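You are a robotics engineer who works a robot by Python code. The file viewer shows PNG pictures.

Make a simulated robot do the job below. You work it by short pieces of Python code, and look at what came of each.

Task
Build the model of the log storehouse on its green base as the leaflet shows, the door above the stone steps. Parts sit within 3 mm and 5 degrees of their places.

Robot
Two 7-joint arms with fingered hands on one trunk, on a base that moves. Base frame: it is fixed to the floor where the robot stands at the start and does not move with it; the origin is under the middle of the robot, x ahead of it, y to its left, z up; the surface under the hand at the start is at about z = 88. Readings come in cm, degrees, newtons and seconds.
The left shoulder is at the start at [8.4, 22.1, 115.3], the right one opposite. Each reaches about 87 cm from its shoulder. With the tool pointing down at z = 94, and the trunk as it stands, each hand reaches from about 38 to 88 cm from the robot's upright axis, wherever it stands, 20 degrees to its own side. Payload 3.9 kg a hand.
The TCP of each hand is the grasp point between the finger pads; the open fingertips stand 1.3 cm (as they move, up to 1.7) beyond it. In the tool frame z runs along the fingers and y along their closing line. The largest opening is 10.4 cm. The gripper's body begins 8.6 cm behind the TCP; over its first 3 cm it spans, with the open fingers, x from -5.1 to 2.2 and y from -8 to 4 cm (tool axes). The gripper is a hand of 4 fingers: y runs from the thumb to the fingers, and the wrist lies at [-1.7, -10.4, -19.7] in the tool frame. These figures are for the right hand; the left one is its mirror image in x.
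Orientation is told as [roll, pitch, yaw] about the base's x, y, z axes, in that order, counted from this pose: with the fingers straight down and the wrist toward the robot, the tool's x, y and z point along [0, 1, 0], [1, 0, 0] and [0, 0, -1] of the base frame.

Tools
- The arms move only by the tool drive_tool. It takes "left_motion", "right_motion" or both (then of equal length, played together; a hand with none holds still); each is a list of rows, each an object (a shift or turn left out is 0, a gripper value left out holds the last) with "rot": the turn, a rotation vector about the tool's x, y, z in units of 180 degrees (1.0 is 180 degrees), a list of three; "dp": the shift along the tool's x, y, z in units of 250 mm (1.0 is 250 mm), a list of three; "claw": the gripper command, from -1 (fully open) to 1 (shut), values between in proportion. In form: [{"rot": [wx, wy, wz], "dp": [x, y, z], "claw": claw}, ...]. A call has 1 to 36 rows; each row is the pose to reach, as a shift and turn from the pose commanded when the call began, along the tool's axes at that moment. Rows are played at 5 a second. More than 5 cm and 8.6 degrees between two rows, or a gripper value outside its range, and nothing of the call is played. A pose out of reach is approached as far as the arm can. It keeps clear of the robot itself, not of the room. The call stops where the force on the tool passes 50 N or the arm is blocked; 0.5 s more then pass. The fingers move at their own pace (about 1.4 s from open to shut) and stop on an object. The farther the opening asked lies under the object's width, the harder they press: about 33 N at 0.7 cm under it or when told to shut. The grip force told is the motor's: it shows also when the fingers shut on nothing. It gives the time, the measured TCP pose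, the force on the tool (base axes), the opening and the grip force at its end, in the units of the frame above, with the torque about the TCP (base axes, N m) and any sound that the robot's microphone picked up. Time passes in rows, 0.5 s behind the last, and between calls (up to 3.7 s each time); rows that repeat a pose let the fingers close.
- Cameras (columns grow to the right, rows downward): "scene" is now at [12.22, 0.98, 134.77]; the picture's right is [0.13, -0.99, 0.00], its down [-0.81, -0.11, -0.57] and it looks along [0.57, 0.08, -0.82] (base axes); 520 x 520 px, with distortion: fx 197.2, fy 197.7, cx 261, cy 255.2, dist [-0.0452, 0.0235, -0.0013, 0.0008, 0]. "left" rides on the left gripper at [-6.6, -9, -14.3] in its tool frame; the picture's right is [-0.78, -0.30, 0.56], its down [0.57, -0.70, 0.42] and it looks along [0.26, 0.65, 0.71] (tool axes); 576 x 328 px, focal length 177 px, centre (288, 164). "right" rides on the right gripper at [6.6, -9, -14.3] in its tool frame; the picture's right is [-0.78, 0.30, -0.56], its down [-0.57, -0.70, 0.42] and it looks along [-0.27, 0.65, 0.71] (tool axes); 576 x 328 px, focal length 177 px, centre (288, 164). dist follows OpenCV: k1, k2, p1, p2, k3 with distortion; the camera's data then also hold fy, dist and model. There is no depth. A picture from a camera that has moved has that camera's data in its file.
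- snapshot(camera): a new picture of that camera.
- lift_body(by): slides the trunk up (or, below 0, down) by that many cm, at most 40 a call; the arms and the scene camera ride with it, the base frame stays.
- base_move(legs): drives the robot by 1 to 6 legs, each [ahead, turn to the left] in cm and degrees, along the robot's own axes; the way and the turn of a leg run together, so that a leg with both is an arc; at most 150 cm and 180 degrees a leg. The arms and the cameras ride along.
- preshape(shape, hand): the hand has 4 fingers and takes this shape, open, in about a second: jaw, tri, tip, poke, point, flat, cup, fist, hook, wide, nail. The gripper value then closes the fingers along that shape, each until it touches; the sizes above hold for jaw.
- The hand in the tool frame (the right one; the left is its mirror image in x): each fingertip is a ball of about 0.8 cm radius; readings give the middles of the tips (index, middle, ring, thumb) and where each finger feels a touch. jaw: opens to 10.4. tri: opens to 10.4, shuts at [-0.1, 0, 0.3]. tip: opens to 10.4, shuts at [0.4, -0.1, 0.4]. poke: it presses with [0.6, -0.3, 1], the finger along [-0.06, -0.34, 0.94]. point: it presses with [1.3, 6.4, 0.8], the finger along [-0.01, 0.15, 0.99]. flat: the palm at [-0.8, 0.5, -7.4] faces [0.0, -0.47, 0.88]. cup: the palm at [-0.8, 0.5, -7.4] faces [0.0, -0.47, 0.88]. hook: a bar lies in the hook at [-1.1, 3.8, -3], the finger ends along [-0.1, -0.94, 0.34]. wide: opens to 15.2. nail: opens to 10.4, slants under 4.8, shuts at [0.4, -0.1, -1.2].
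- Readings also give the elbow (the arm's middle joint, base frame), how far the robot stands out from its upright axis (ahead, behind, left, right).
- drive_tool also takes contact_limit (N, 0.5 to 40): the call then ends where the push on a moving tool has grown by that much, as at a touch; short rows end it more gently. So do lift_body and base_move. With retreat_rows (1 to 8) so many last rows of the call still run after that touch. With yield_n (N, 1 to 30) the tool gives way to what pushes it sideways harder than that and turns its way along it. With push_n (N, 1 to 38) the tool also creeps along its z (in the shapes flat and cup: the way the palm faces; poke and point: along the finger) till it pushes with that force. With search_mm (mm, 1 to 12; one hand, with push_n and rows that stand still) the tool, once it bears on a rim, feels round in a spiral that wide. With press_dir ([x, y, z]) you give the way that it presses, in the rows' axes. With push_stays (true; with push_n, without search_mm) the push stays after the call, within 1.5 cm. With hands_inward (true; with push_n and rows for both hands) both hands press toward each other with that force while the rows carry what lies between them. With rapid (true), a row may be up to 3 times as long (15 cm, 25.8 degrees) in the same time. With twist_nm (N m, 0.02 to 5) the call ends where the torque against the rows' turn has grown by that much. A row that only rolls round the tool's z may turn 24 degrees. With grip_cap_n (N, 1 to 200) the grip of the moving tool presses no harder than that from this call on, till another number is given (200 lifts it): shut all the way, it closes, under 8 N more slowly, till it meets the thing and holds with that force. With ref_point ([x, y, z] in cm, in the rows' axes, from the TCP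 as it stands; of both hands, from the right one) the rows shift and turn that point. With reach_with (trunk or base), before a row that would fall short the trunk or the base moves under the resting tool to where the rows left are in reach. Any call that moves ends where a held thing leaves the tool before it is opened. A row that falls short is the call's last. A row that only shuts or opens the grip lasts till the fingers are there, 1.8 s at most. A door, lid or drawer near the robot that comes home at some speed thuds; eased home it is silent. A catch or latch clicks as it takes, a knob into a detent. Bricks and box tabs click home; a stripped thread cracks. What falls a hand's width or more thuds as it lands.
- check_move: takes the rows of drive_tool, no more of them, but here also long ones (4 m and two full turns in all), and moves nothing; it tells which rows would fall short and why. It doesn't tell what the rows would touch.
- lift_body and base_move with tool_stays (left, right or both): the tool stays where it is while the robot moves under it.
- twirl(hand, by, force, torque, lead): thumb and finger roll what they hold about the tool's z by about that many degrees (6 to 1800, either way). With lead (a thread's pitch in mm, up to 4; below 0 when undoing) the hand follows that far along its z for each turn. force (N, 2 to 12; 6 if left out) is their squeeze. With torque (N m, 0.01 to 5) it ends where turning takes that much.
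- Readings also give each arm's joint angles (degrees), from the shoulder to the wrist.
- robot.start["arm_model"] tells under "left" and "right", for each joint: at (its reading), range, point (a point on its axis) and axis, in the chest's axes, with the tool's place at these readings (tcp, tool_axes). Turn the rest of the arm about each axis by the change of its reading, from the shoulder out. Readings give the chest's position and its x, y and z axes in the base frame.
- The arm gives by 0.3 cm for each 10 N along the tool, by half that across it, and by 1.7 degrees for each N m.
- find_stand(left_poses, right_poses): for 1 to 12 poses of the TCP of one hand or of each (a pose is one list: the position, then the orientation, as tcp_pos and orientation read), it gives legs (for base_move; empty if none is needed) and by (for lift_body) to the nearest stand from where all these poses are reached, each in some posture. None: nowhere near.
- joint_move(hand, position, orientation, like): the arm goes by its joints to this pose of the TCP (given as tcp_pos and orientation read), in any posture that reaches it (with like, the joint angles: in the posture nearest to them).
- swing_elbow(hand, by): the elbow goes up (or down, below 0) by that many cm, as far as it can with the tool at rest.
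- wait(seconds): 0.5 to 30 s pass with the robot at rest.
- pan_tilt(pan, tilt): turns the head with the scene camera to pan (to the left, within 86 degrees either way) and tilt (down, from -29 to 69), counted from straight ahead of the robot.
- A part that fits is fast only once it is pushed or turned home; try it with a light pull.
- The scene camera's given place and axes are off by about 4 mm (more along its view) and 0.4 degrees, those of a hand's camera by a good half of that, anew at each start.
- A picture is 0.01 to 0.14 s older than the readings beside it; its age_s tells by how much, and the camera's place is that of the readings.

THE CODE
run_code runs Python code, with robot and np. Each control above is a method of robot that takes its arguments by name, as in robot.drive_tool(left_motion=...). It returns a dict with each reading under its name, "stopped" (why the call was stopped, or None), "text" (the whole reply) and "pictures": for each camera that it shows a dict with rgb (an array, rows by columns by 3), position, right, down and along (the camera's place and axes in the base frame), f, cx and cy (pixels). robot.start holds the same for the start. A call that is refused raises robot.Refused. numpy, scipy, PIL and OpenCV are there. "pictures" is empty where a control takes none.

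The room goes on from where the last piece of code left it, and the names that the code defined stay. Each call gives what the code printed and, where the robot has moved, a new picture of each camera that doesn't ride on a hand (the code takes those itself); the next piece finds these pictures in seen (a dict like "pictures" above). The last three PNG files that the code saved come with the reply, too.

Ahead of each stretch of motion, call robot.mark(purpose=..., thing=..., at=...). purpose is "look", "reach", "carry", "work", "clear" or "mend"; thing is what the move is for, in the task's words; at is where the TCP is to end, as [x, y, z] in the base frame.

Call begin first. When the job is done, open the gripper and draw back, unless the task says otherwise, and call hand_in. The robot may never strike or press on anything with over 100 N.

Request:
begin()

```text
The code runs in /workdir/runs/start0.
time: 0.0
left_tcp_pos: [50.67, 32.08, 119.15]
left_orientation: [0.0, -0.1, 0.0]
left_wrist_force: [0.3, 0.4, -0.1]
left_torque: [0.04, -0.01, -0.03]
left_grip_width: 10.35
left_finger_force: 0.0
left_shape: jaw
left_fingertips: [[-1.3, 5.92, 0.29], [1.07, 5.95, 0.38], [3.46, 5.97, 0.04], [-0.03, -5.95, 0.14]]
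left_joint angles: [43.9, 63.3, 6.6, 120.9, 68.7, -115.1, 37.7]
left_elbow: [24.34, 45.94, 109.99]
right_tcp_pos: [53.2, -11.29, 115.13]
right_orientation: [-0.1, -0.1, -0.1]
right_wrist_force: [-1.2, -0.3, 0.4]
right_torque: [-0.02, 0.0, 0.03]
right_grip_width: 10.37
right_finger_force: 0.0
right_shape: jaw
right_fingertips: [[1.2, 5.91, 0.26], [-1.07, 6.06, 0.38], [-3.47, 5.85, -0.04], [0.02, -6.01, 0.12]]
right_joint angles: [63.7, 47.1, -26.8, 123.6, 57.3, -115.2, 63.5]
right_elbow: [33.0, -37.72, 111.09]
trunk travel left (down, up): [-60.0, 34.0]
robot x, y, heading: [0.04, -0.28, -0.1]
stands out: [60.9, 23.5, 54.0, 45.0]
chest position: [0.1, 0.03, 114.67]
chest axes: [[1.0, 0.0, -0.0002], [0.0, 1.0, -0.0001], [0.0002, 0.0001, 1.0]]
head pan, tilt: [7.6, 55.2]
at 0 s; pictures: scene
```

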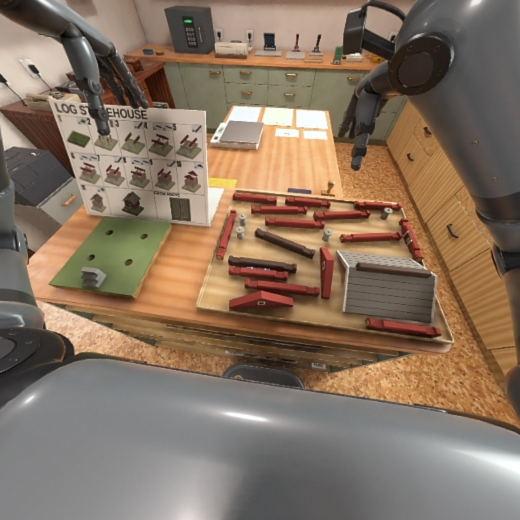

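```python
from PIL import Image
import cv2, json
print(robot.start.keys())
for k,v in robot.start.items():
    if k not in('pictures',): print(k, v if k!='text' else '')
p=robot.start['pictures']['scene']
print({k:v for k,v in p.items() if k!='rgb'})
def save(img,name,crop=None,s=1):
    a=img if crop is None else img[crop[1]:crop[3],crop[0]:crop[2]]
    a=cv2.resize(np.ascontiguousarray(a),None,fx=s,fy=s,interpolation=cv2.INTER_CUBIC)
    Image.fromarray(a).save(name)
save(p['rgb'],'a.png',(30,80,240,310),5)
L=robot.snapshot(camera='left');R=robot.snapshot(camera='right')
print(L.keys())
save(L['pictures']['left']['rgb'],'l.png',None,2);save(R['pictures']['right']['rgb'],'r.png',None,2)
```

```text
dict_keys(['stopped', 'text', 'time', 'left_tcp_pos', 'left_orientation', 'left_wrist_force', 'left_torque', 'left_grip_width', 'left_finger_force', 'left_shape', 'left_fingertips', 'left_joint angles', 'left_elbow', 'right_tcp_pos', 'right_orientation', 'right_wrist_force', 'right_torque', 'right_grip_width', 'right_finger_force', 'right_shape', 'right_fingertips', 'right_joint angles', 'right_elbow', 'trunk travel left (down, up)', 'robot x, y, heading', 'stands out', 'chest position', 'chest axes', 'head pan, tilt', 'pictures', 'arm_model'])
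stopped None
text 
time 0.0
left_tcp_pos [50.67, 32.08, 119.15]
left_orientation [0.0, -0.1, 0.0]
left_wrist_force [0.3, 0.4, -0.1]
left_torque [0.04, -0.01, -0.03]
left_grip_width 10.35
left_finger_force 0.0
left_shape jaw
left_fingertips [[-1.3, 5.92, 0.29], [1.07, 5.95, 0.38], [3.46, 5.97, 0.04], [-0.03, -5.95, 0.14]]
left_joint angles [43.9, 63.3, 6.6, 120.9, 68.7, -115.1, 37.7]
left_elbow [24.34, 45.94, 109.99]
right_tcp_pos [53.2, -11.29, 115.13]
right_orientation [-0.1, -0.1, -0.1]
right_wrist_force [-1.2, -0.3, 0.4]
right_torque [-0.02, 0.0, 0.03]
right_grip_width 10.37
right_finger_force 0.0
right_shape jaw
right_fingertips [[1.2, 5.91, 0.26], [-1.07, 6.06, 0.38], [-3.47, 5.85, -0.04], [0.02, -6.01, 0.12]]
right_joint angles [63.7, 47.1, -26.8, 123.6, 57.3, -115.2, 63.5]
right_elbow [33.0, -37.72, 111.09]
trunk travel left (down, up) [-60.0, 34.0]
robot x, y, heading [0.04, -0.28, -0.1]
stands out [60.9, 23.5, 54.0, 45.0]
chest position [0.1, 0.03, 114.67]
chest axes [[1.0, 0.0, -0.0002], [0.0, 1.0, -0.0001], [0.0002, 0.0001, 1.0]]
head pan, tilt [7.6, 55.2]
arm_model {'left': {'at': [43.89, 63.32, 6.61, 120.93, 68.7, -115.05, 37.73], 'range': [[-66.0, 170.0], [-23.0, 147.0], [-147.0, 147.0], [2.0, 144.0], [-164.0, 164.0], [-115.0, 115.0], [-172.0, 172.0]], 'point': [[6.98, 15.35, 0.01], [8.4, 22.13, 0.56], [12.57, 29.38, -1.73], [24.26, 45.88, -4.87], [29.96, 41.75, 3.98], [40.32, 33.77, 24.07], [43.63, 33.77, 19.68]], 'axis': [[0.0001, -0.9553, -0.2956], [0.7205, -0.2049, 0.6625], [-0.4805, -0.8364, 0.2639], [0.5796, -0.5287, -0.6201], [-0.3175, 0.5543, -0.7694], [-0.4886, -0.791, -0.3682], [-0.6018, -0.0001, 0.7987]], 'slides': [False, False, False, False, False, False, False], 'tcp': [50.77, 32.09, 4.42], 'tool_axes': [[-0.0001, 1.0, 0.0], [1.0, 0.0001, -0.0001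], [-0.0001, 0.0, -1.0]]}, 'right': {'at': [63.72, 47.13, -26.83, 123.64, 57.3, -115.17, 63.54], 'range': [[-66.0, 170.0], [-23.0, 147.0], [-147.0, 147.0], [2.0, 144.0], [-164.0, 164.0], [-115.0, 115.0], [-172.0, 172.0]], 'point': [[6.98, -15.36, 0.01], [8.82, -21.97, 1.1], [15.56, -27.09, -0.8], [33.07, -37.31, -3.58], [36.71, -28.98, 3.14], [42.65, -12.94, 19.95], [45.96, -12.95, 15.56]], 'axis': [[-0.0001, -0.9554, 0.2955], [-0.4426, -0.2649, -0.8567], [0.777, -0.5902, -0.219], [-0.1996, -0.5609, 0.8035], [0.0666, 0.8103, 0.5822], [0.7149, -0.4458, 0.5387], [0.6017, -0.0003, -0.7988]], 'slides': [False, False, False, False, False, False, False], 'tcp': [53.09, -11.27, 0.29], 'tool_axes': [[0.0004, 1.0, -0.0001], [1.0, -0.0004, -0.0002], [-0.0002, -0.0001, -1.0]]}}
{'position': array([ 12.22,   0.98, 134.77]), 'right': array([ 0.1328, -0.9911,  0.    ]), 'down': array([-0.8142, -0.1091, -0.5703]), 'along': array([ 0.5652,  0.0757, -0.8214]), 'f': 197.2, 'cx': 261.0, 'cy': 255.2, 'fy': 197.7, 'dist': array([-0.0452,  0.0235, -0.0013,  0.0008,  0.    ]), 'model': 'radial', 'age_s': 0.039}
dict_keys(['stopped', 'text', 'taken', 'pictures'])
at 0 s; pictures: a.png, l.png, r.png
```

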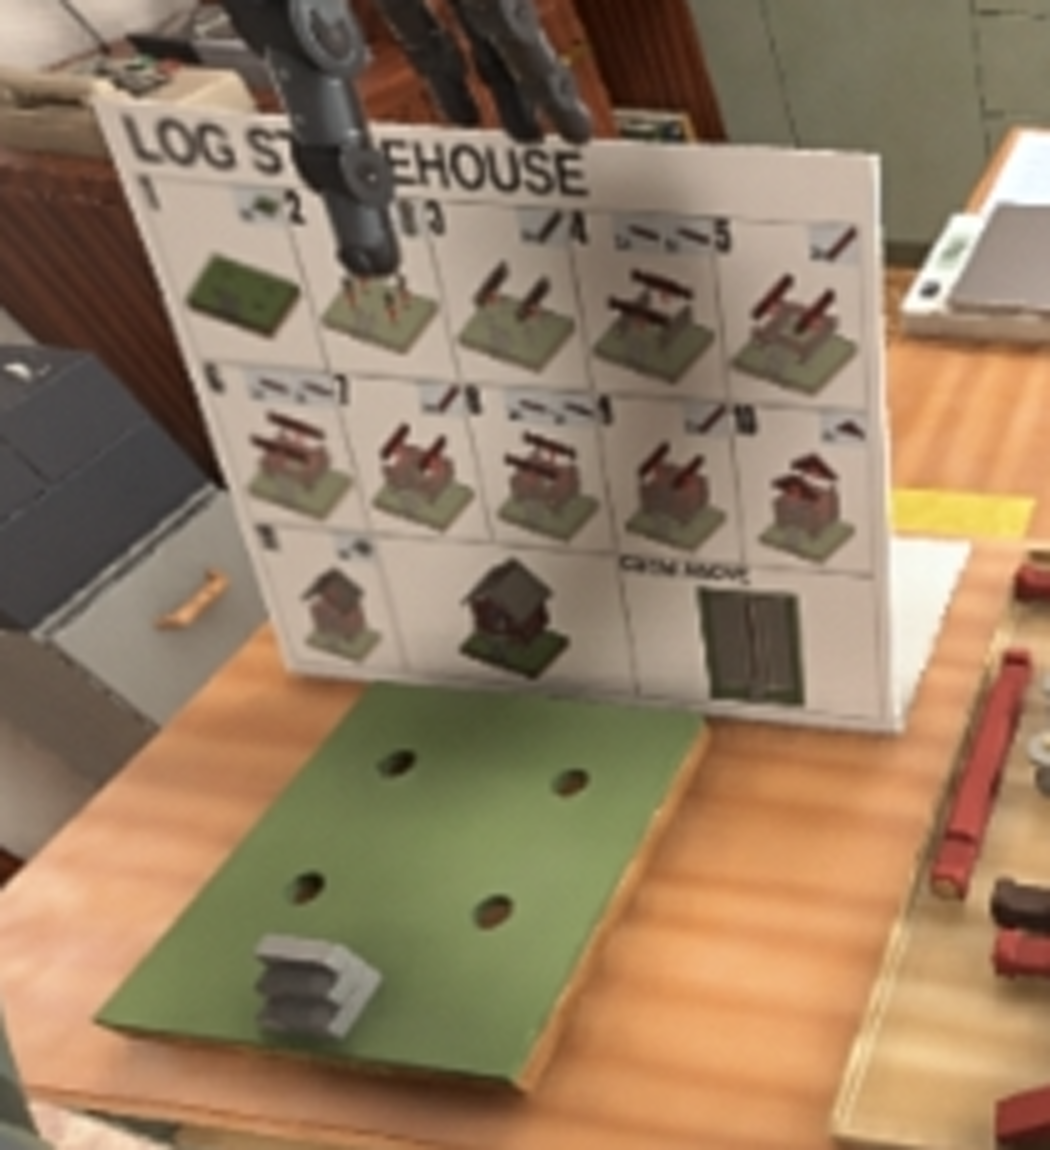

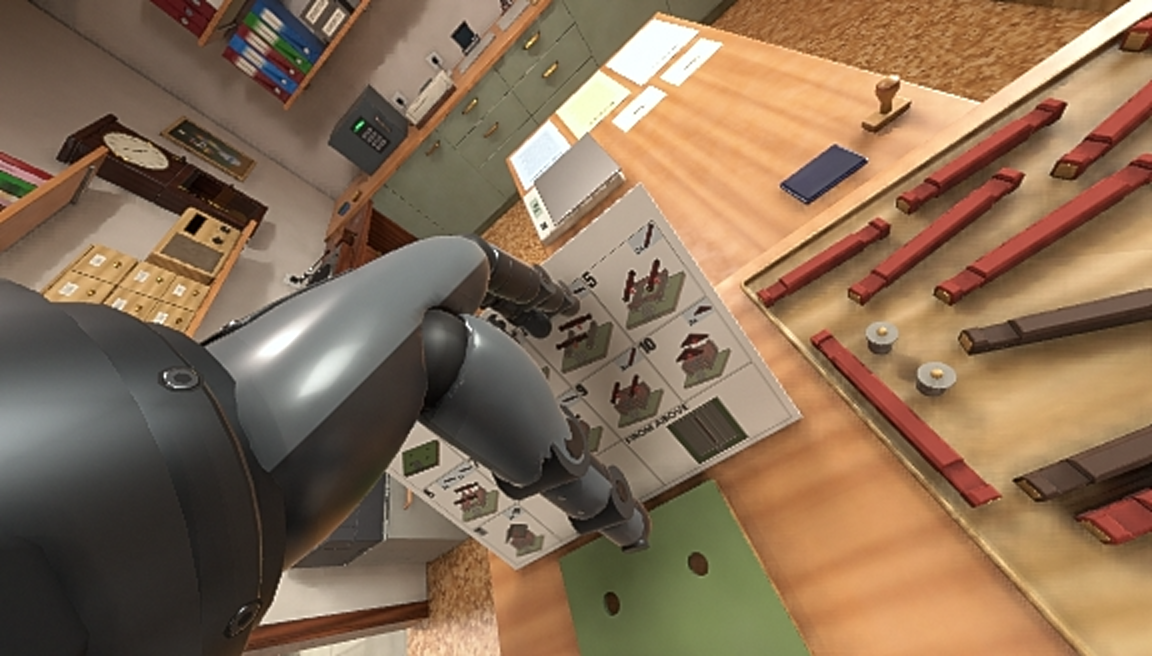

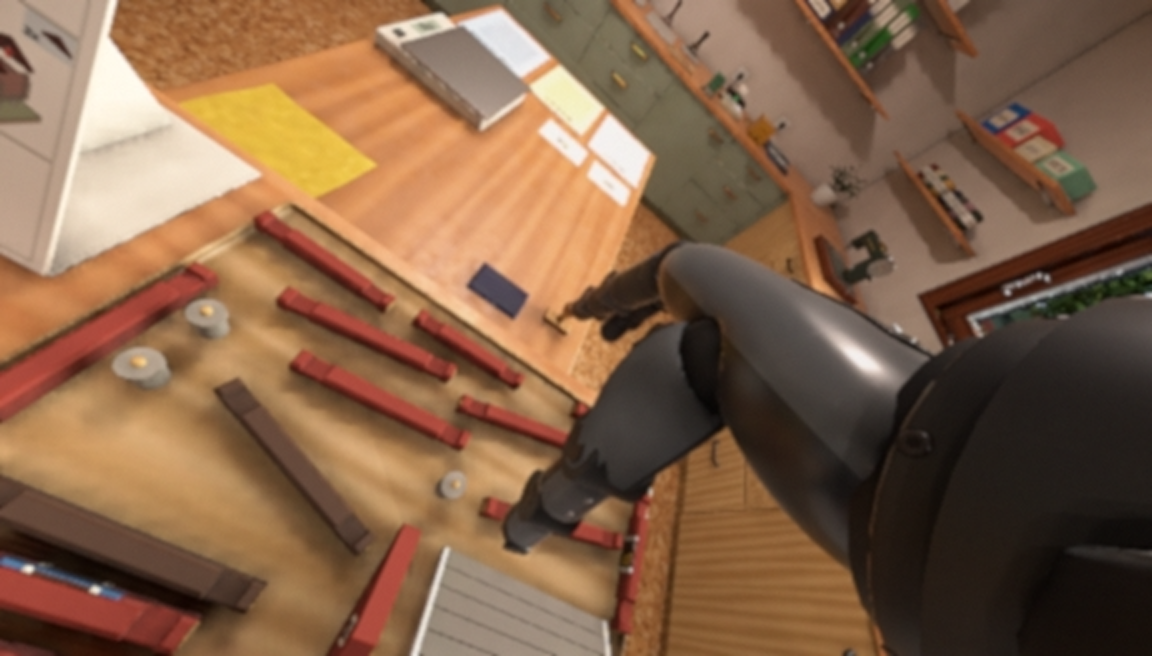

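```python
from scipy.spatial.transform import Rotation as Rot
def cam_R(p): return np.array([p['right'],p['down'],p['along']],float)
def Kd(p):
    K=np.array([[p['f'],0,p['cx']],[0,p.get('fy',p['f']),p['cy']],[0,0,1.]])
    d=np.array(p.get('dist',np.zeros(5)),float)
    return K,d
def proj(p,P):
    P=np.atleast_2d(np.array(P,float)); c=(P-p['position'])@cam_R(p).T
    K,d=Kd(p); x=c[:,0]/c[:,2]; y=c[:,1]/c[:,2]; r2=x*x+y*y
    k=1+d[0]*r2+d[1]*r2**2+d[4]*r2**3
    xd=x*k+2*d[2]*x*y+d[3]*(r2+2*x*x); yd=y*k+d[2]*(r2+2*y*y)+2*d[3]*x*y
    return np.stack([K[0,0]*xd+K[0,2],K[1,1]*yd+K[1,2]],1)
def ray(p,uv):
    K,d=Kd(p); uv=np.array(uv,float).reshape(-1,1,2)
    n=cv2.undistortPointsIter(uv,K,d,None,None,(3,50,1e-9)).reshape(-1,2)
    r=np.c_[n,np.ones(len(n))]@cam_R(p)
    return r/np.linalg.norm(r,axis=1,keepdims=True)
def hit(p,uv,z):
    r=ray(p,uv); t=(z-p['position'][2])/r[:,2]
    return p['position']+r*t[:,None]
def warp(p,O,ex,ey,w,h,s):
    # image of plane: pixel (i,j) -> O+ex*j/s+ey*i/s
    jj,ii=np.meshgrid(np.arange(int(w*s)),np.arange(int(h*s)))
    P=np.array(O,float)+jj.reshape(-1,1)/s*np.array(ex,float)+ii.reshape(-1,1)/s*np.array(ey,float)
    uv=proj(p,P).astype(np.float32)
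    c=(P-p['position'])@np.array(p['along']); uv[c<1]=-100
    return cv2.remap(p['rgb'],uv[:,0].reshape(jj.shape),uv[:,1].reshape(jj.shape),cv2.INTER_CUBIC)
def topview(p,x0,x1,y0,y1,z,s,name=None,grid=5):
    im=warp(p,[x1,y1,z],[0,-1,0],[-1,0,0],y1-y0,x1-x0,s).copy()
    if grid:
        for x in np.arange(np.ceil(x0/grid)*grid,x1,grid):
            i=int(round((x1-x)*s)); cv2.line(im,(0,i),(10,i),(0,255,255),1); cv2.putText(im,'%g'%x,(12,i+4),0,0.4,(0,255,255),1)
            for y in np.arange(np.ceil(y0/grid)*grid,y1,grid):
                j=int(round((y1-y)*s)); cv2.circle(im,(j,i),1,(0,255,255),-1)
        for y in np.arange(np.ceil(y0/grid)*grid,y1,grid):
            j=int(round((y1-y)*s)); cv2.line(im,(j,0),(j,10),(0,255,255),1); cv2.putText(im,'%g'%y,(j-10,22),0,0.4,(0,255,255),1)
    if name: Image.fromarray(im).save(name)
    return im
S0=p
L0=L['pictures']['left'];R0=R['pictures']['right']
print({k:v for k,v in L0.items() if k!='rgb'});print({k:v for k,v in R0.items() if k!='rgb'})
topview(S0,20,85,-55,60,88.5,12,'a.png')
save(S0['rgb'],'b.png',(190,170,460,360),5)
topview(L0,35,85,-35,50,88.5,14,'c.png')
```

```text
{'position': array([ 41.65,  25.34, 133.41]), 'right': array([-0.2982, -0.7759, -0.5559]), 'down': array([-0.7008,  0.5733, -0.4244]), 'along': array([ 0.6481,  0.263 , -0.7147]), 'f': 176.6, 'cx': 288.0, 'cy': 164.0, 'age_s': 0.017}
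{'position': array([ 44.07,  -4.58, 129.33]), 'right': array([ 0.2955, -0.776 ,  0.5572]), 'down': array([-0.7027, -0.5717, -0.4236]), 'along': array([ 0.6472, -0.2663, -0.7142]), 'f': 176.6, 'cx': 288.0, 'cy': 164.0, 'age_s': 0.025}
at 0 s; pictures: a.png, b.png, c.png
```

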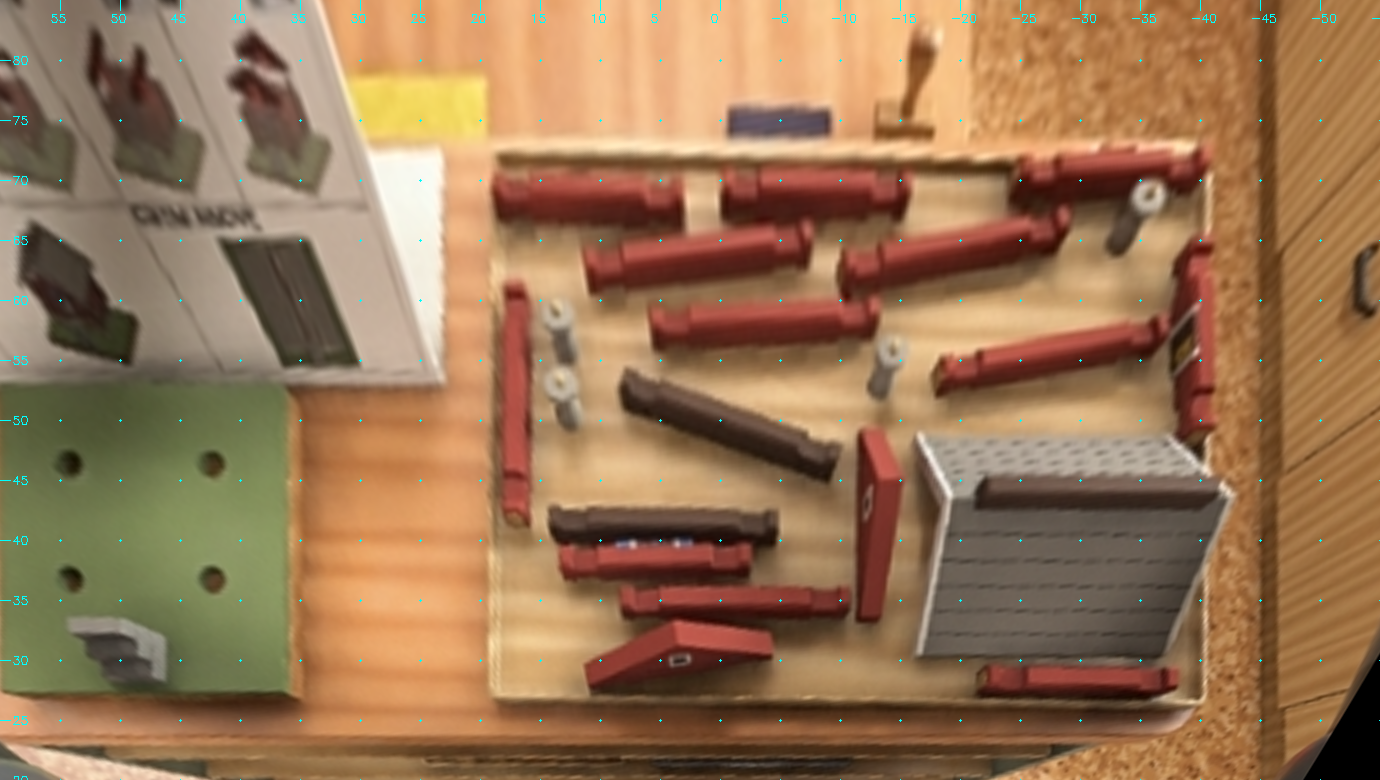

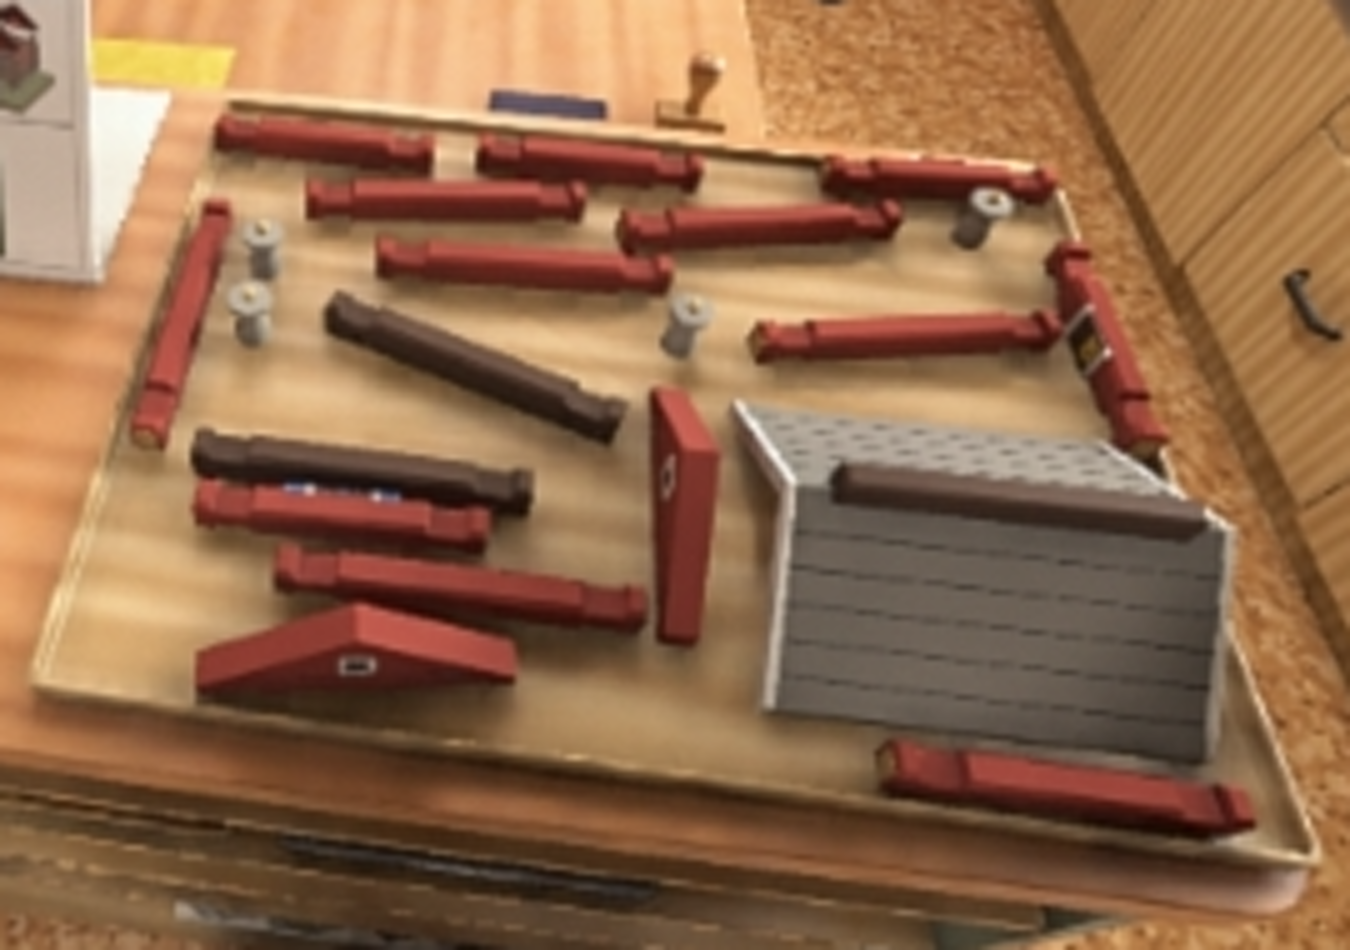

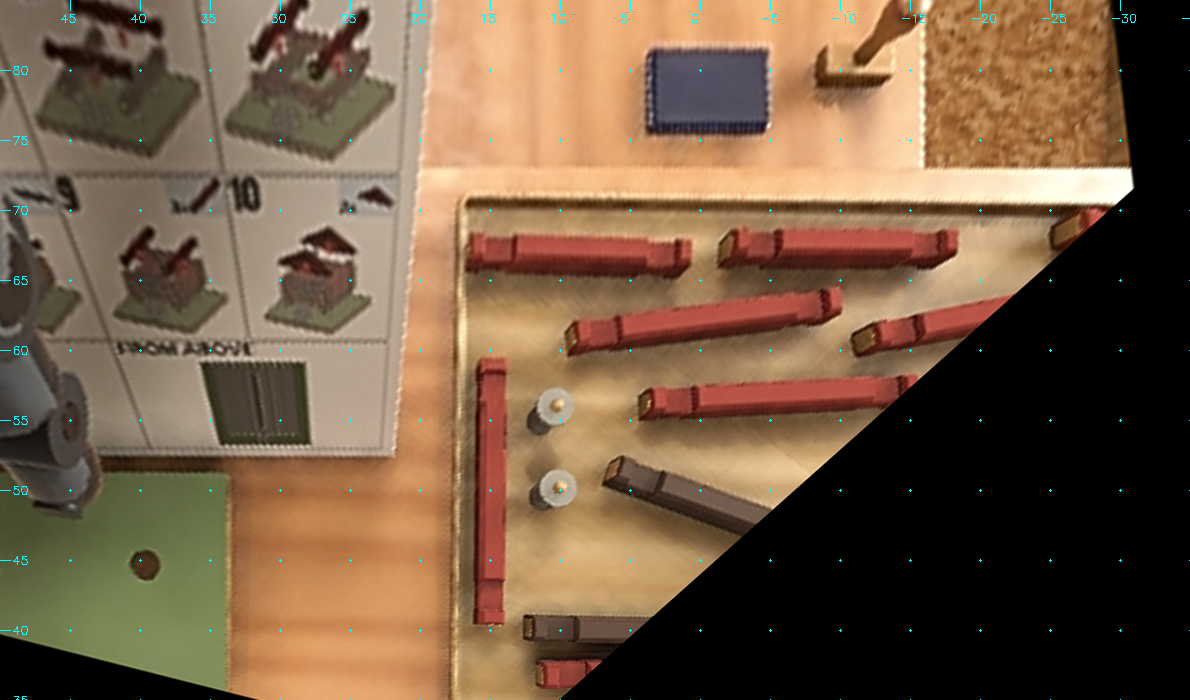

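```python
np.set_printoptions(precision=2,suppress=True,linewidth=160)
def tri(obs):
    A=np.zeros((3,3));b=np.zeros(3);rs=[]
    for p,uv in obs:
        r=ray(p,uv)[0];M=np.eye(3)-np.outer(r,r);A+=M;b+=M@p['position'];rs.append((p['position'],r))
    X=np.linalg.solve(A,b)
    return X,[round(float(np.linalg.norm(np.cross(X-o,r))),2) for o,r in rs]
def c2(u,v,s=2,o=(0,0)): return ((u+.5)/s-.5+o[0],(v+.5)/s-.5+o[1])
print('TR',tri([(S0,c2(878,155,5,(30,80))),(L0,c2(643,183))]))
print('BR',tri([(S0,c2(900,730,5,(30,80))),(L0,c2(803,417)),(R0,c2(50,275))]))
print('BL',tri([(S0,c2(288,668,5,(30,80))),(L0,c2(517,570))]))
print('hole RR',tri([(S0,c2(571,781,5,(30,80))),(L0,c2(698,563))]))
print('hole RL',tri([(S0,c2(397,762,5,(30,80))),(L0,c2(612,603))]))
print('base corner',tri([(S0,c2(705,716,5,(30,80))),(L0,c2(713,480))]))
o=(190,170)
print('peg1',tri([(S0,c2(250,293,5,o)),(L0,c2(937,374)),(R0,c2(139,362))]))
print('peg2',tri([(S0,c2(262,229,5,o)),(L0,c2(882,331)),(R0,c2(207,311))]))
print('peg3',tri([(S0,c2(693,304,5,o)),(R0,c2(455,483))]))
print('tray corner',tri([(S0,c2(225,100,5,o)),(L0,c2(745,281)),(R0,c2(287,203))]))
print('roof corner',tri([(S0,c2(735,402,5,o)),(R0,c2(446,548))]))
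```

```text
TR (array([ 65.79,  22.01, 115.87]), [0.12, 0.12])
BR (array([52.32, 22.11, 89.46]), [0.48, 0.23, 0.38])
BL (array([51.62, 62.91, 90.64]), [0.66, 0.66])
hole RR (array([44.15, 38.89, 91.91]), [0.48, 0.48])
hole RL (array([44.07, 49.62, 92.  ]), [0.6, 0.6])
base corner (array([50.14, 33.41, 91.79]), [0.32, 0.32])
peg1 (array([49.35, 11.75, 93.08]), [0.35, 0.14, 0.25])
peg2 (array([54.57, 11.97, 93.11]), [0.43, 0.2, 0.26])
peg3 (array([ 52.01, -12.93,  92.94]), [0.03, 0.03])
tray corner (array([68.68, 17.24, 91.31]), [0.64, 0.4, 0.42])
roof corner (array([ 47.41, -15.7 ,  90.27]), [0.06, 0.06])
at 0 s; pictures: none, as the robot has not moved
```

```python
TRl=np.array([65.8,22.0,115.9]);BRl=np.array([52.0,22.1,88.8])
dn=(BRl-TRl);Hl=np.linalg.norm(dn);dn/=Hl;print(Hl,dn)
def leaf(p,name,s=30,u0=-1,u1=44,v0=-1,v1=32):
    O=TRl+np.array([0,42,0])+np.array([0,-1,0])*u0+dn*v0
    im=warp(p,O,[0,-1,0],dn,u1-u0,v1-v0,s)
    if name: Image.fromarray(im).save(name)
    return im
leaf(S0,'a.png');leaf(L0,'b.png');
```

```text
30.41151097857521 [-0.45  0.   -0.89]
at 0 s; pictures: a.png, b.png
```

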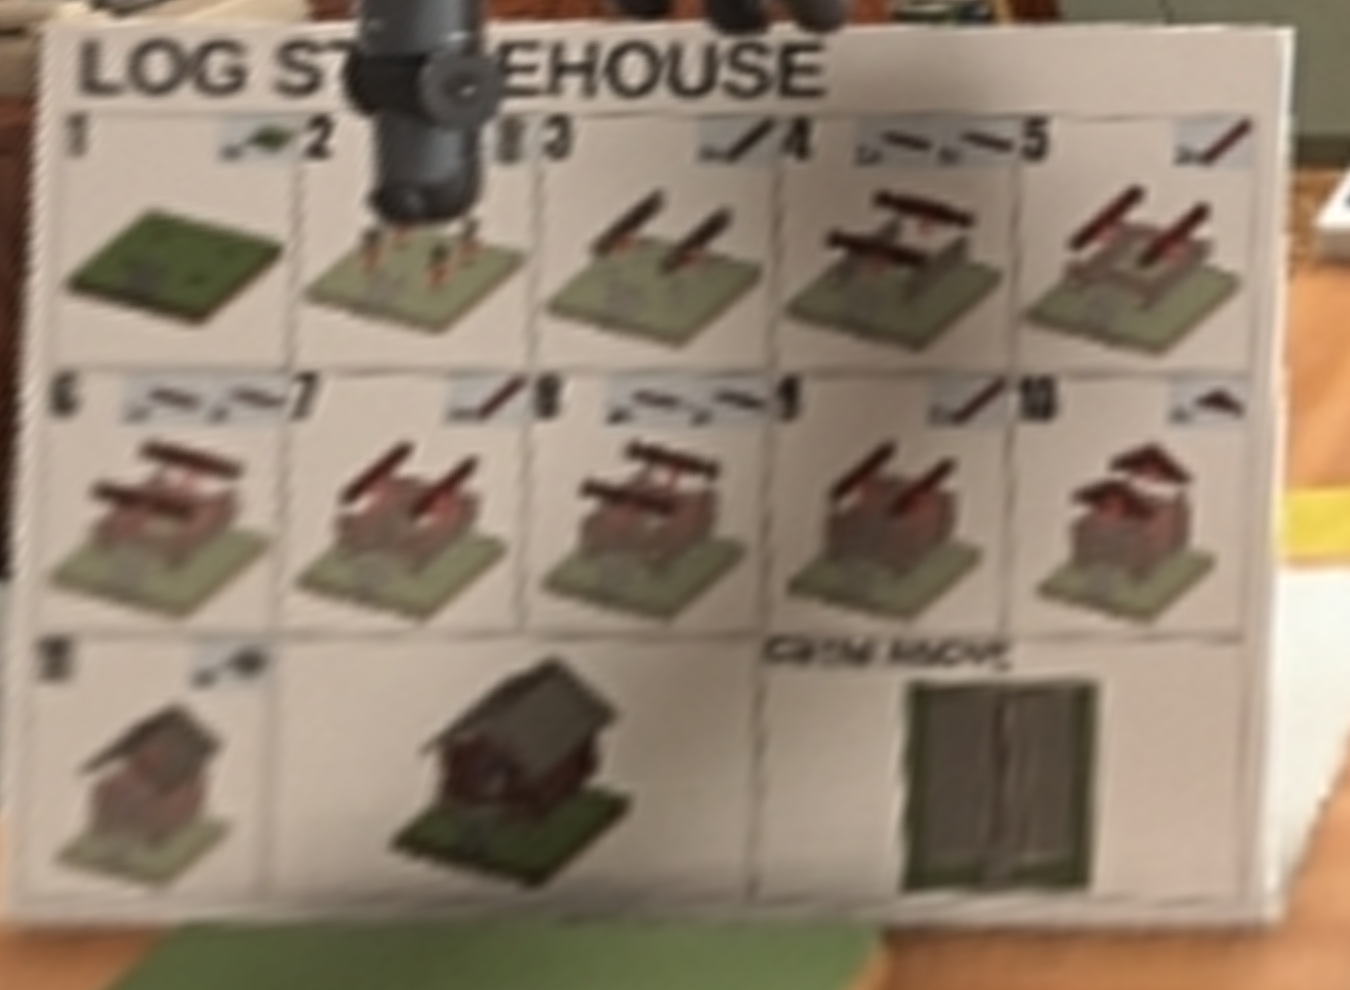

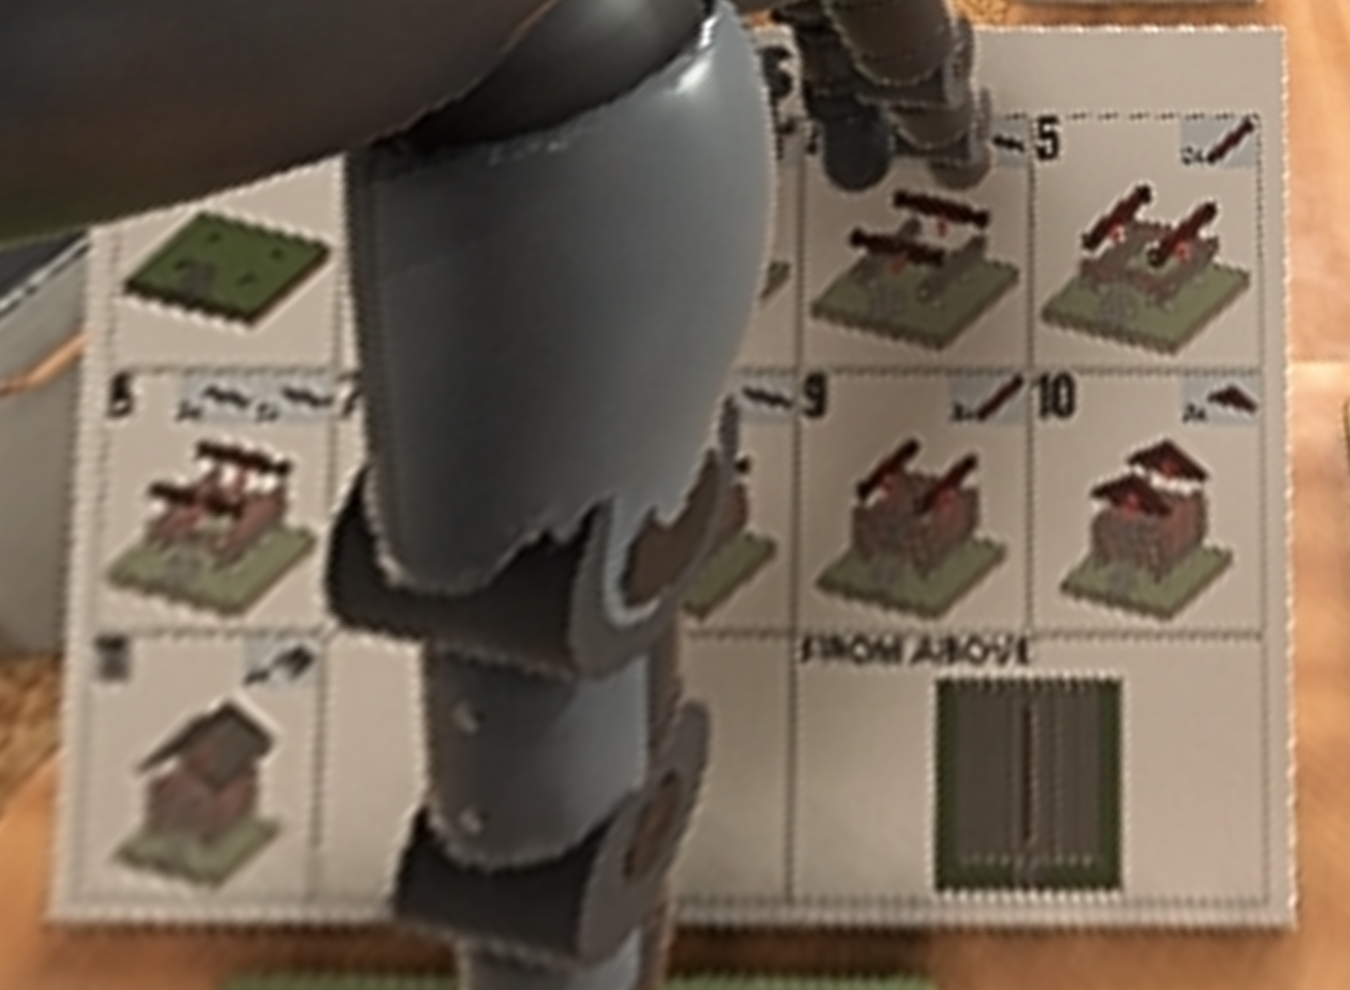

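```python
save(L0['rgb'],'a.png',(390,130,576,290),7)
save(R0['rgb'],'b.png',(0,220,230,328),6)
save(S0['rgb'],'c.png',(350,185,440,275),11)
```

```text
at 0 s; pictures: a.png, b.png, c.png
```

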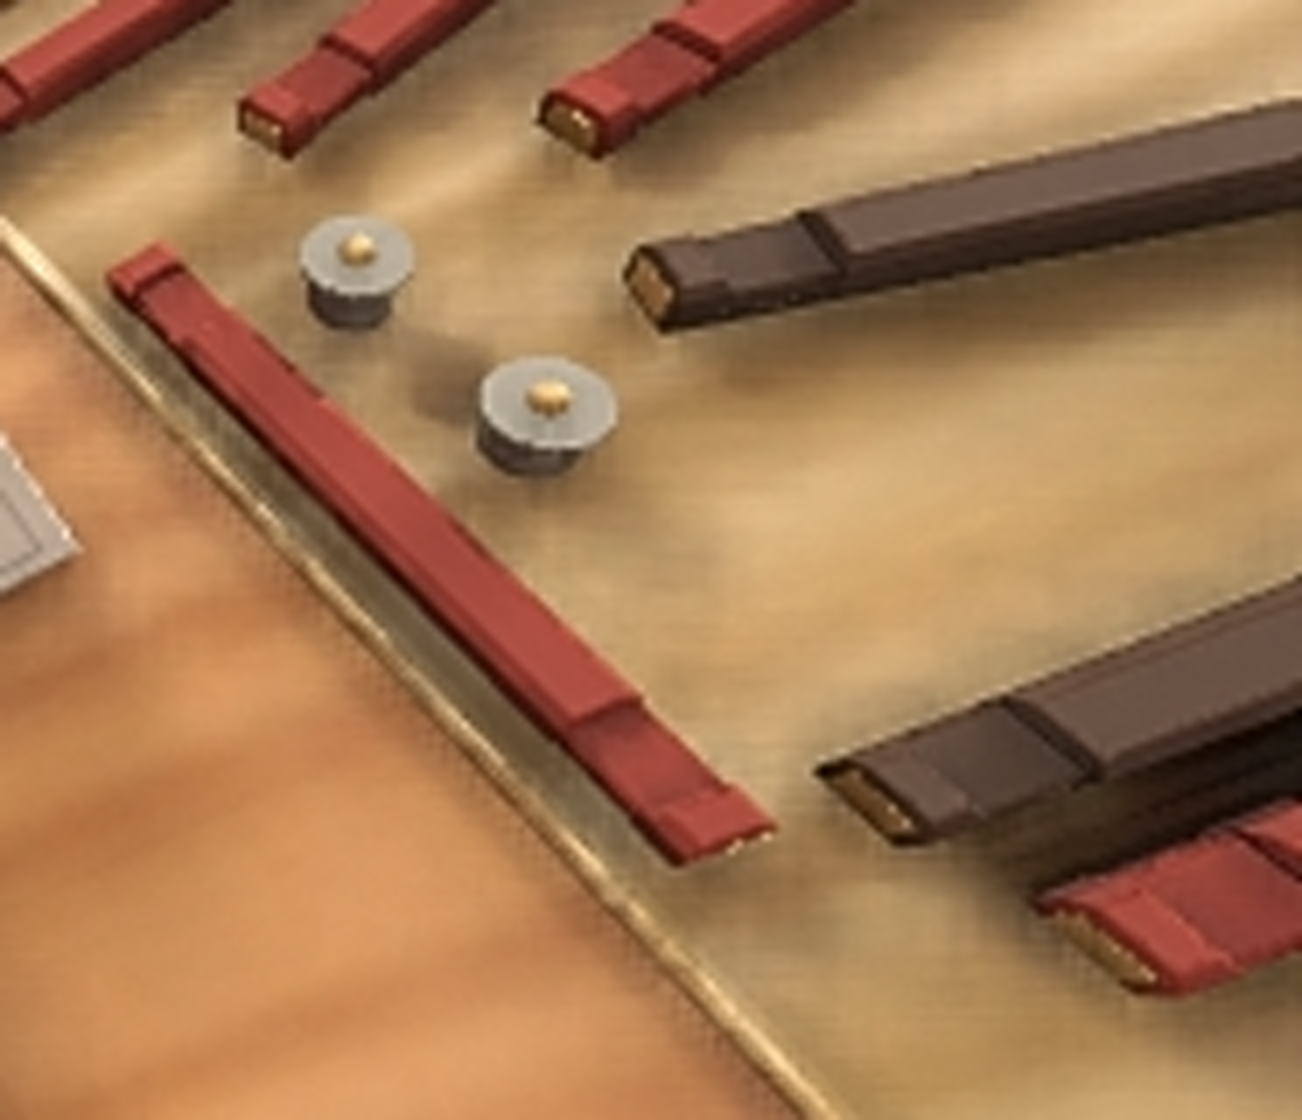

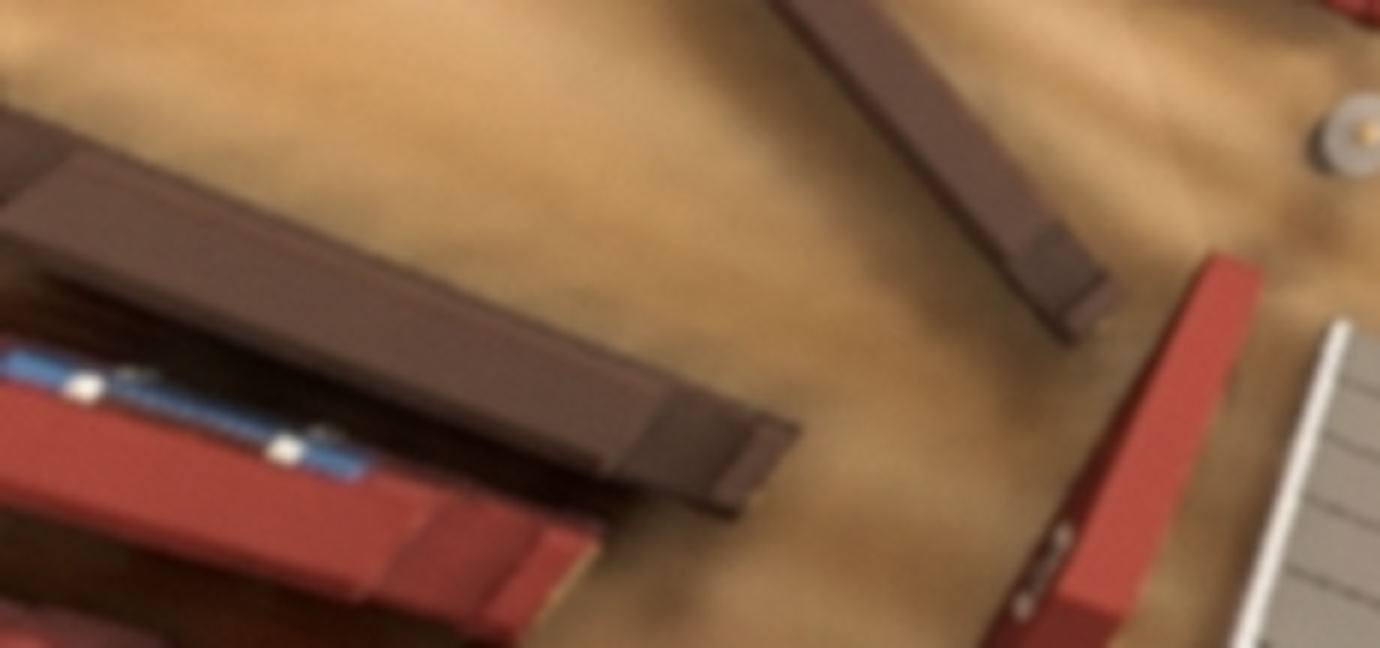

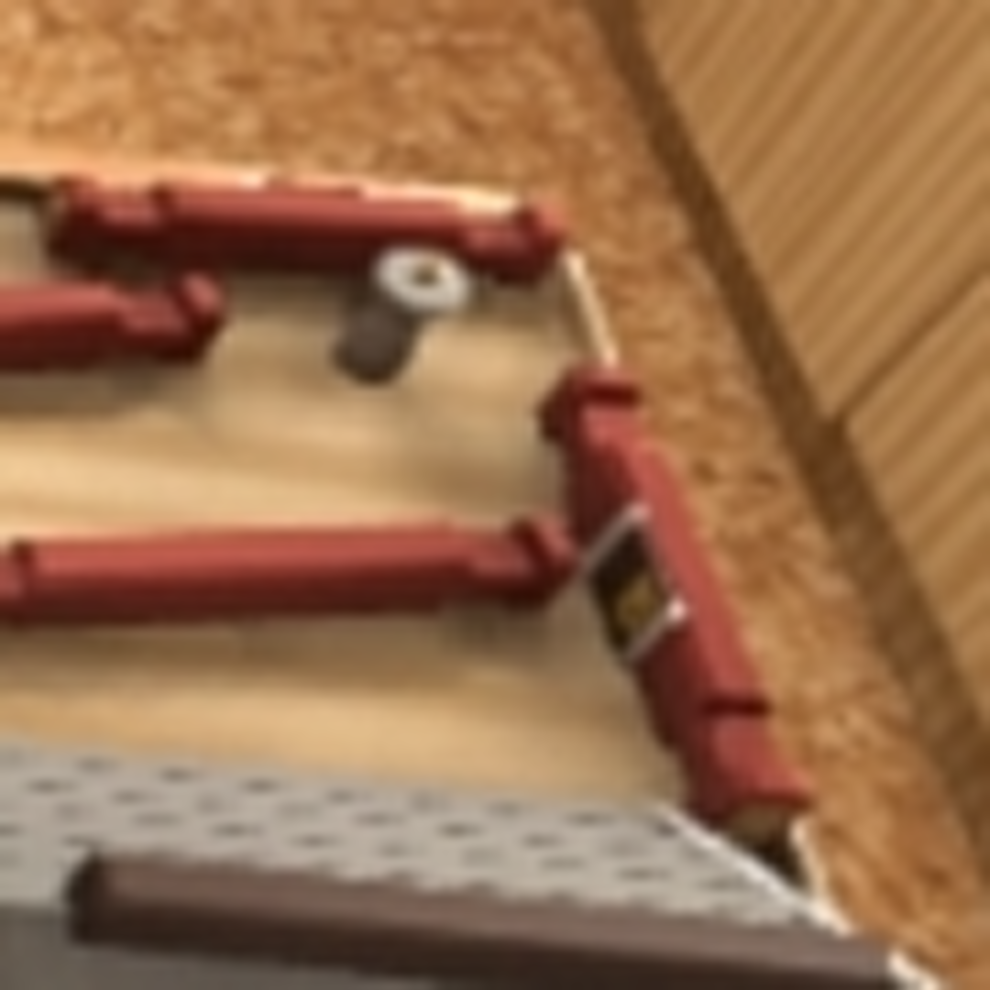

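```python
from scipy.optimize import least_squares
AM=robot.start['arm_model']
RT0=np.array([[0,1,0],[1,0,0],[0,0,-1.]]).T
def o2R(o): return Rot.from_euler('xyz',o,degrees=True).as_matrix()@RT0
def R2o(R): return Rot.from_matrix(R@RT0.T).as_euler('xyz',degrees=True)
def rodr(a,t):
    K=np.array([[0,-a[2],a[1]],[a[2],0,-a[0]],[-a[1],a[0],0]]);return np.eye(3)+np.sin(t)*K+(1-np.cos(t))*K@K
ARM={h:dict(at=np.array(m['at']),rng=np.array(m['range']),pt=np.array(m['point']),ax=np.array(m['axis'])/np.linalg.norm(m['axis'],axis=1,keepdims=True),tcp=np.array(m['tcp']),R=np.array(m['tool_axes']).T) for h,m in AM.items()}
def fk(h,q,full=False):
    m=ARM[h];R=np.eye(3);t=np.zeros(3);pts=[];axs=[]
    for i in range(7):
        pts.append(R@m['pt'][i]+t);axs.append(R@m['ax'][i])
        Ri=rodr(m['ax'][i],np.radians(q[i]-m['at'][i]));ti=m['pt'][i]-Ri@m['pt'][i]
        t=R@ti+t;R=R@Ri
    P=R@m['tcp']+t;Rt=R@m['R']
    return (P,Rt,np.array(pts),np.array(axs)) if full else (P,Rt)
def ik(h,P,R,q0,stand=(0,0,0,114.7),it=60,marg=3):
    Rb=rodr([0,0,1],np.radians(stand[2]));Pc=Rb.T@(np.array(P,float)-[stand[0],stand[1],stand[3]]);Rc=Rb.T@R
    q=np.array(q0,float);lo,hi=ARM[h]['rng'].T;lo=lo+marg;hi=hi-marg;q=np.clip(q,lo,hi)
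    for k in range(it):
        p,r,pts,axs=fk(h,q,True)
        e=np.r_[Pc-p,20*Rot.from_matrix(Rc@r.T).as_rotvec()]
        if np.linalg.norm(e)<0.02:break
        J=np.r_[np.cross(axs,p-pts).T,20*axs.T]
        act=np.ones(7)
        for _ in range(3):
            Ja=J*act;dq=np.degrees(Ja.T@np.linalg.solve(Ja@Ja.T+1.0*np.eye(6),e))
            bad=((q<=lo+1e-6)&(dq<0))|((q>=hi-1e-6)&(dq>0))
            if not bad.any():break
            act[bad]=0
        dq*=min(1,15/max(1e-9,np.abs(dq).max()));q=np.clip(q+dq,lo,hi)
    return q,np.linalg.norm(e),Rb@pts[3]+[stand[0],stand[1],stand[3]]
rng=np.random.default_rng(0)
def reach(h,P,yaw,stand,n=4):
    best=(None,1e9,None)
    for k in range(n):
        q0=ARM[h]['at']+(0 if k==0 else rng.normal(0,30,7))
        r=ik(h,P,o2R([0,0,yaw]),q0,stand)
        if r[1]<best[1]:best=r
        if best[1]<0.1:break
    return best
yaws=list(range(-180,180,30))
import time
t=time.time()
pts={'house lo':(40,44,95),'house hi':(40,44,110),'rear':(47,44,100),'front':(32.5,44,100),'blue':(37,5,91),'gable1':(28.5,3,93),'far r':(67,-31,91),'near r':(28,-28,91),'door':(54,-37,91),'far l':(66,9,91),'roof':(39,-25,98)}
for st in [(0,0,0,114.7),(0,0,0,130),(0,0,0,140)]:
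    print(st)
    for h in('left','right'):
        for n,P in pts.items():
            print(h,n.ljust(9),' '.join(('%4d'%y if reach(h,P,y,st,2)[1]<0.1 else '   .') for y in yaws))
print(time.time()-t)
```

```text
(0, 0, 0, 114.7)
left house lo  -180 -150 -120  -90  -60  -30    0   30   60   90  120    .
left house hi     .    . -120  -90  -60  -30    0   30   60    .  120  150
left rear      -180 -150 -120  -90  -60  -30    0   30   60   90  120    .
left front     -180 -150 -120  -90  -60  -30    .    .    .    .    .    .
left blue      -180 -150 -120  -90    .    .    0    .    .   90    .    .
left gable1    -180 -150    .    .    .    .    .    .    .    .    .  150
left far r        .    .    .    .    .    .    .    .    .    .    .    .
left near r    -180 -150 -120  -90  -60  -30    0   30    .    .    .    .
left door         .    .    .    .  -60    .    .    .    .    .    .    .
left far l        .    . -120  -90  -60  -30    0   30   60   90    .    .
left roof      -180 -150 -120  -90  -60  -30    0   30   60    .    .    .
right house lo     .    .    .    .    .    .    .    .   60    .    .    .
right house hi     .    .    .    .    .    .    .    .   60    .    .    .
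right rear         .    .    .    .    .    .    .    .    .    .    .    .
right front        .    .    .    .    .    .    .    .   60   90    .    .
right blue      -180    .    .  -90    .  -30    0   30   60   90  120  150
right gable1    -180    .    .    .  -60    .    .   30    .    .  120  150
right far r        .    . -120  -90  -60  -30    0   30   60   90    .    .
right near r       .    .    .    .    .    .    .    .    .    .  120  150
right door      -180    . -120  -90  -60  -30    0   30   60   90  120  150
right far l        .    .    .    .  -60  -30    0   30   60   90    .    .
right roof      -180    . -120    .    .    .    .    .   60   90  120  150
(0, 0, 0, 130)
left house lo  -180 -150 -120  -90  -60  -30    0   30   60   90  120    .
left house hi  -180 -150 -120  -90  -60  -30    0   30   60   90  120    .
left rear      -180 -150 -120  -90  -60  -30    0   30   60   90  120    .
left front     -180 -150 -120  -90  -60  -30    0    .   60    .  120    .
left blue      -180 -150 -120  -90  -60  -30    0   30   60    .    .  150
left gable1    -180 -150 -120  -90  -60  -30    0   30   60    .    .    .
left far r        .    .    .    .    .    .    .    .    .    .    .    .
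left near r       . -150 -120  -90  -60  -30    0    .    .    .    .    .
left door         .    .    .    .    .    .    .    .    .    .    .    .
left far l        .    .    .  -90  -60  -30    0   30   60   90    .    .
left roof         . -150 -120  -90  -60  -30    0   30    .    .    .    .
right house lo     .    .    .    .    .    .    .    .    .    .    .    .
right house hi     .    .    .    .    .    .    .    .   60    .    .    .
right rear         .    .    .    .    .    .    .    .    .    .    .    .
right front        .    .    .    .    .    .    .    .    .    .    .    .
right blue      -180 -150 -120    .    .  -30    0   30   60   90  120  150
right gable1    -180    .    .    .    .  -30    0   30   60   90  120  150
right far r        .    .    .  -90  -60  -30    0   30   60    .    .    .
right near r    -180 -150    .    .  -60    .    .    .   60   90  120  150
right door      -180    . -120  -90  -60  -30    0   30   60   90  120  150
right far l        .    .    .    .    .  -30    0   30   60    .    .    .
right roof      -180 -150    .    .  -60  -30    .   30   60   90  120  150
(0, 0, 0, 140)
left house lo  -180 -150 -120  -90  -60  -30    0   30   60   90  120    .
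left house hi  -180 -150 -120  -90  -60  -30    0   30   60   90  120    .
left rear      -180 -150 -120  -90  -60  -30    0   30   60   90  120  150
left front     -180 -150 -120  -90  -60  -30    0   30   60   90  120    .
left blue      -180 -150 -120  -90  -60  -30    0   30   60    .    .  150
left gable1    -180 -150 -120  -90  -60  -30    0   30    .   90    .    .
left far r        .    .    .    .    .    .    .    .    .    .    .    .
left near r       . -150 -120  -90  -60  -30    .    .    .    .    .    .
left door         .    .    .    .    .    .    .    .    .    .    .    .
left far l        .    .    .    .  -60  -30    0   30   60    .    .    .
left roof         . -150 -120  -90  -60  -30    0    .    .    .    .    .
right house lo     .    .    .    .    .    .    .    .    .    .    .    .
right house hi     .    .    .    .    .    .    .    .    .    .    .    .
right rear         .    .    .    .    .    .    .    .    .    .    .    .
right front        .    .    .    .    .    .    .    .    .    .    .    .
right blue      -180 -150 -120    .  -60  -30    0   30   60   90  120  150
right gable1    -180    .    .    .    .  -30    0   30   60   90  120  150
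right far r        .    .    .  -90  -60  -30    0   30    .    .    .    .
right near r    -180    . -120  -90  -60  -30    0   30   60   90  120  150
right door         . -150 -120  -90  -60  -30    0   30   60   90  120    .
right far l        .    .    .    .    .    .    0   30    .    .    .    .
right roof      -180 -150    .  -90  -60  -30    0   30   60   90  120  150
76.50019788742065
at 0 s; pictures: none, as the robot has not moved
```

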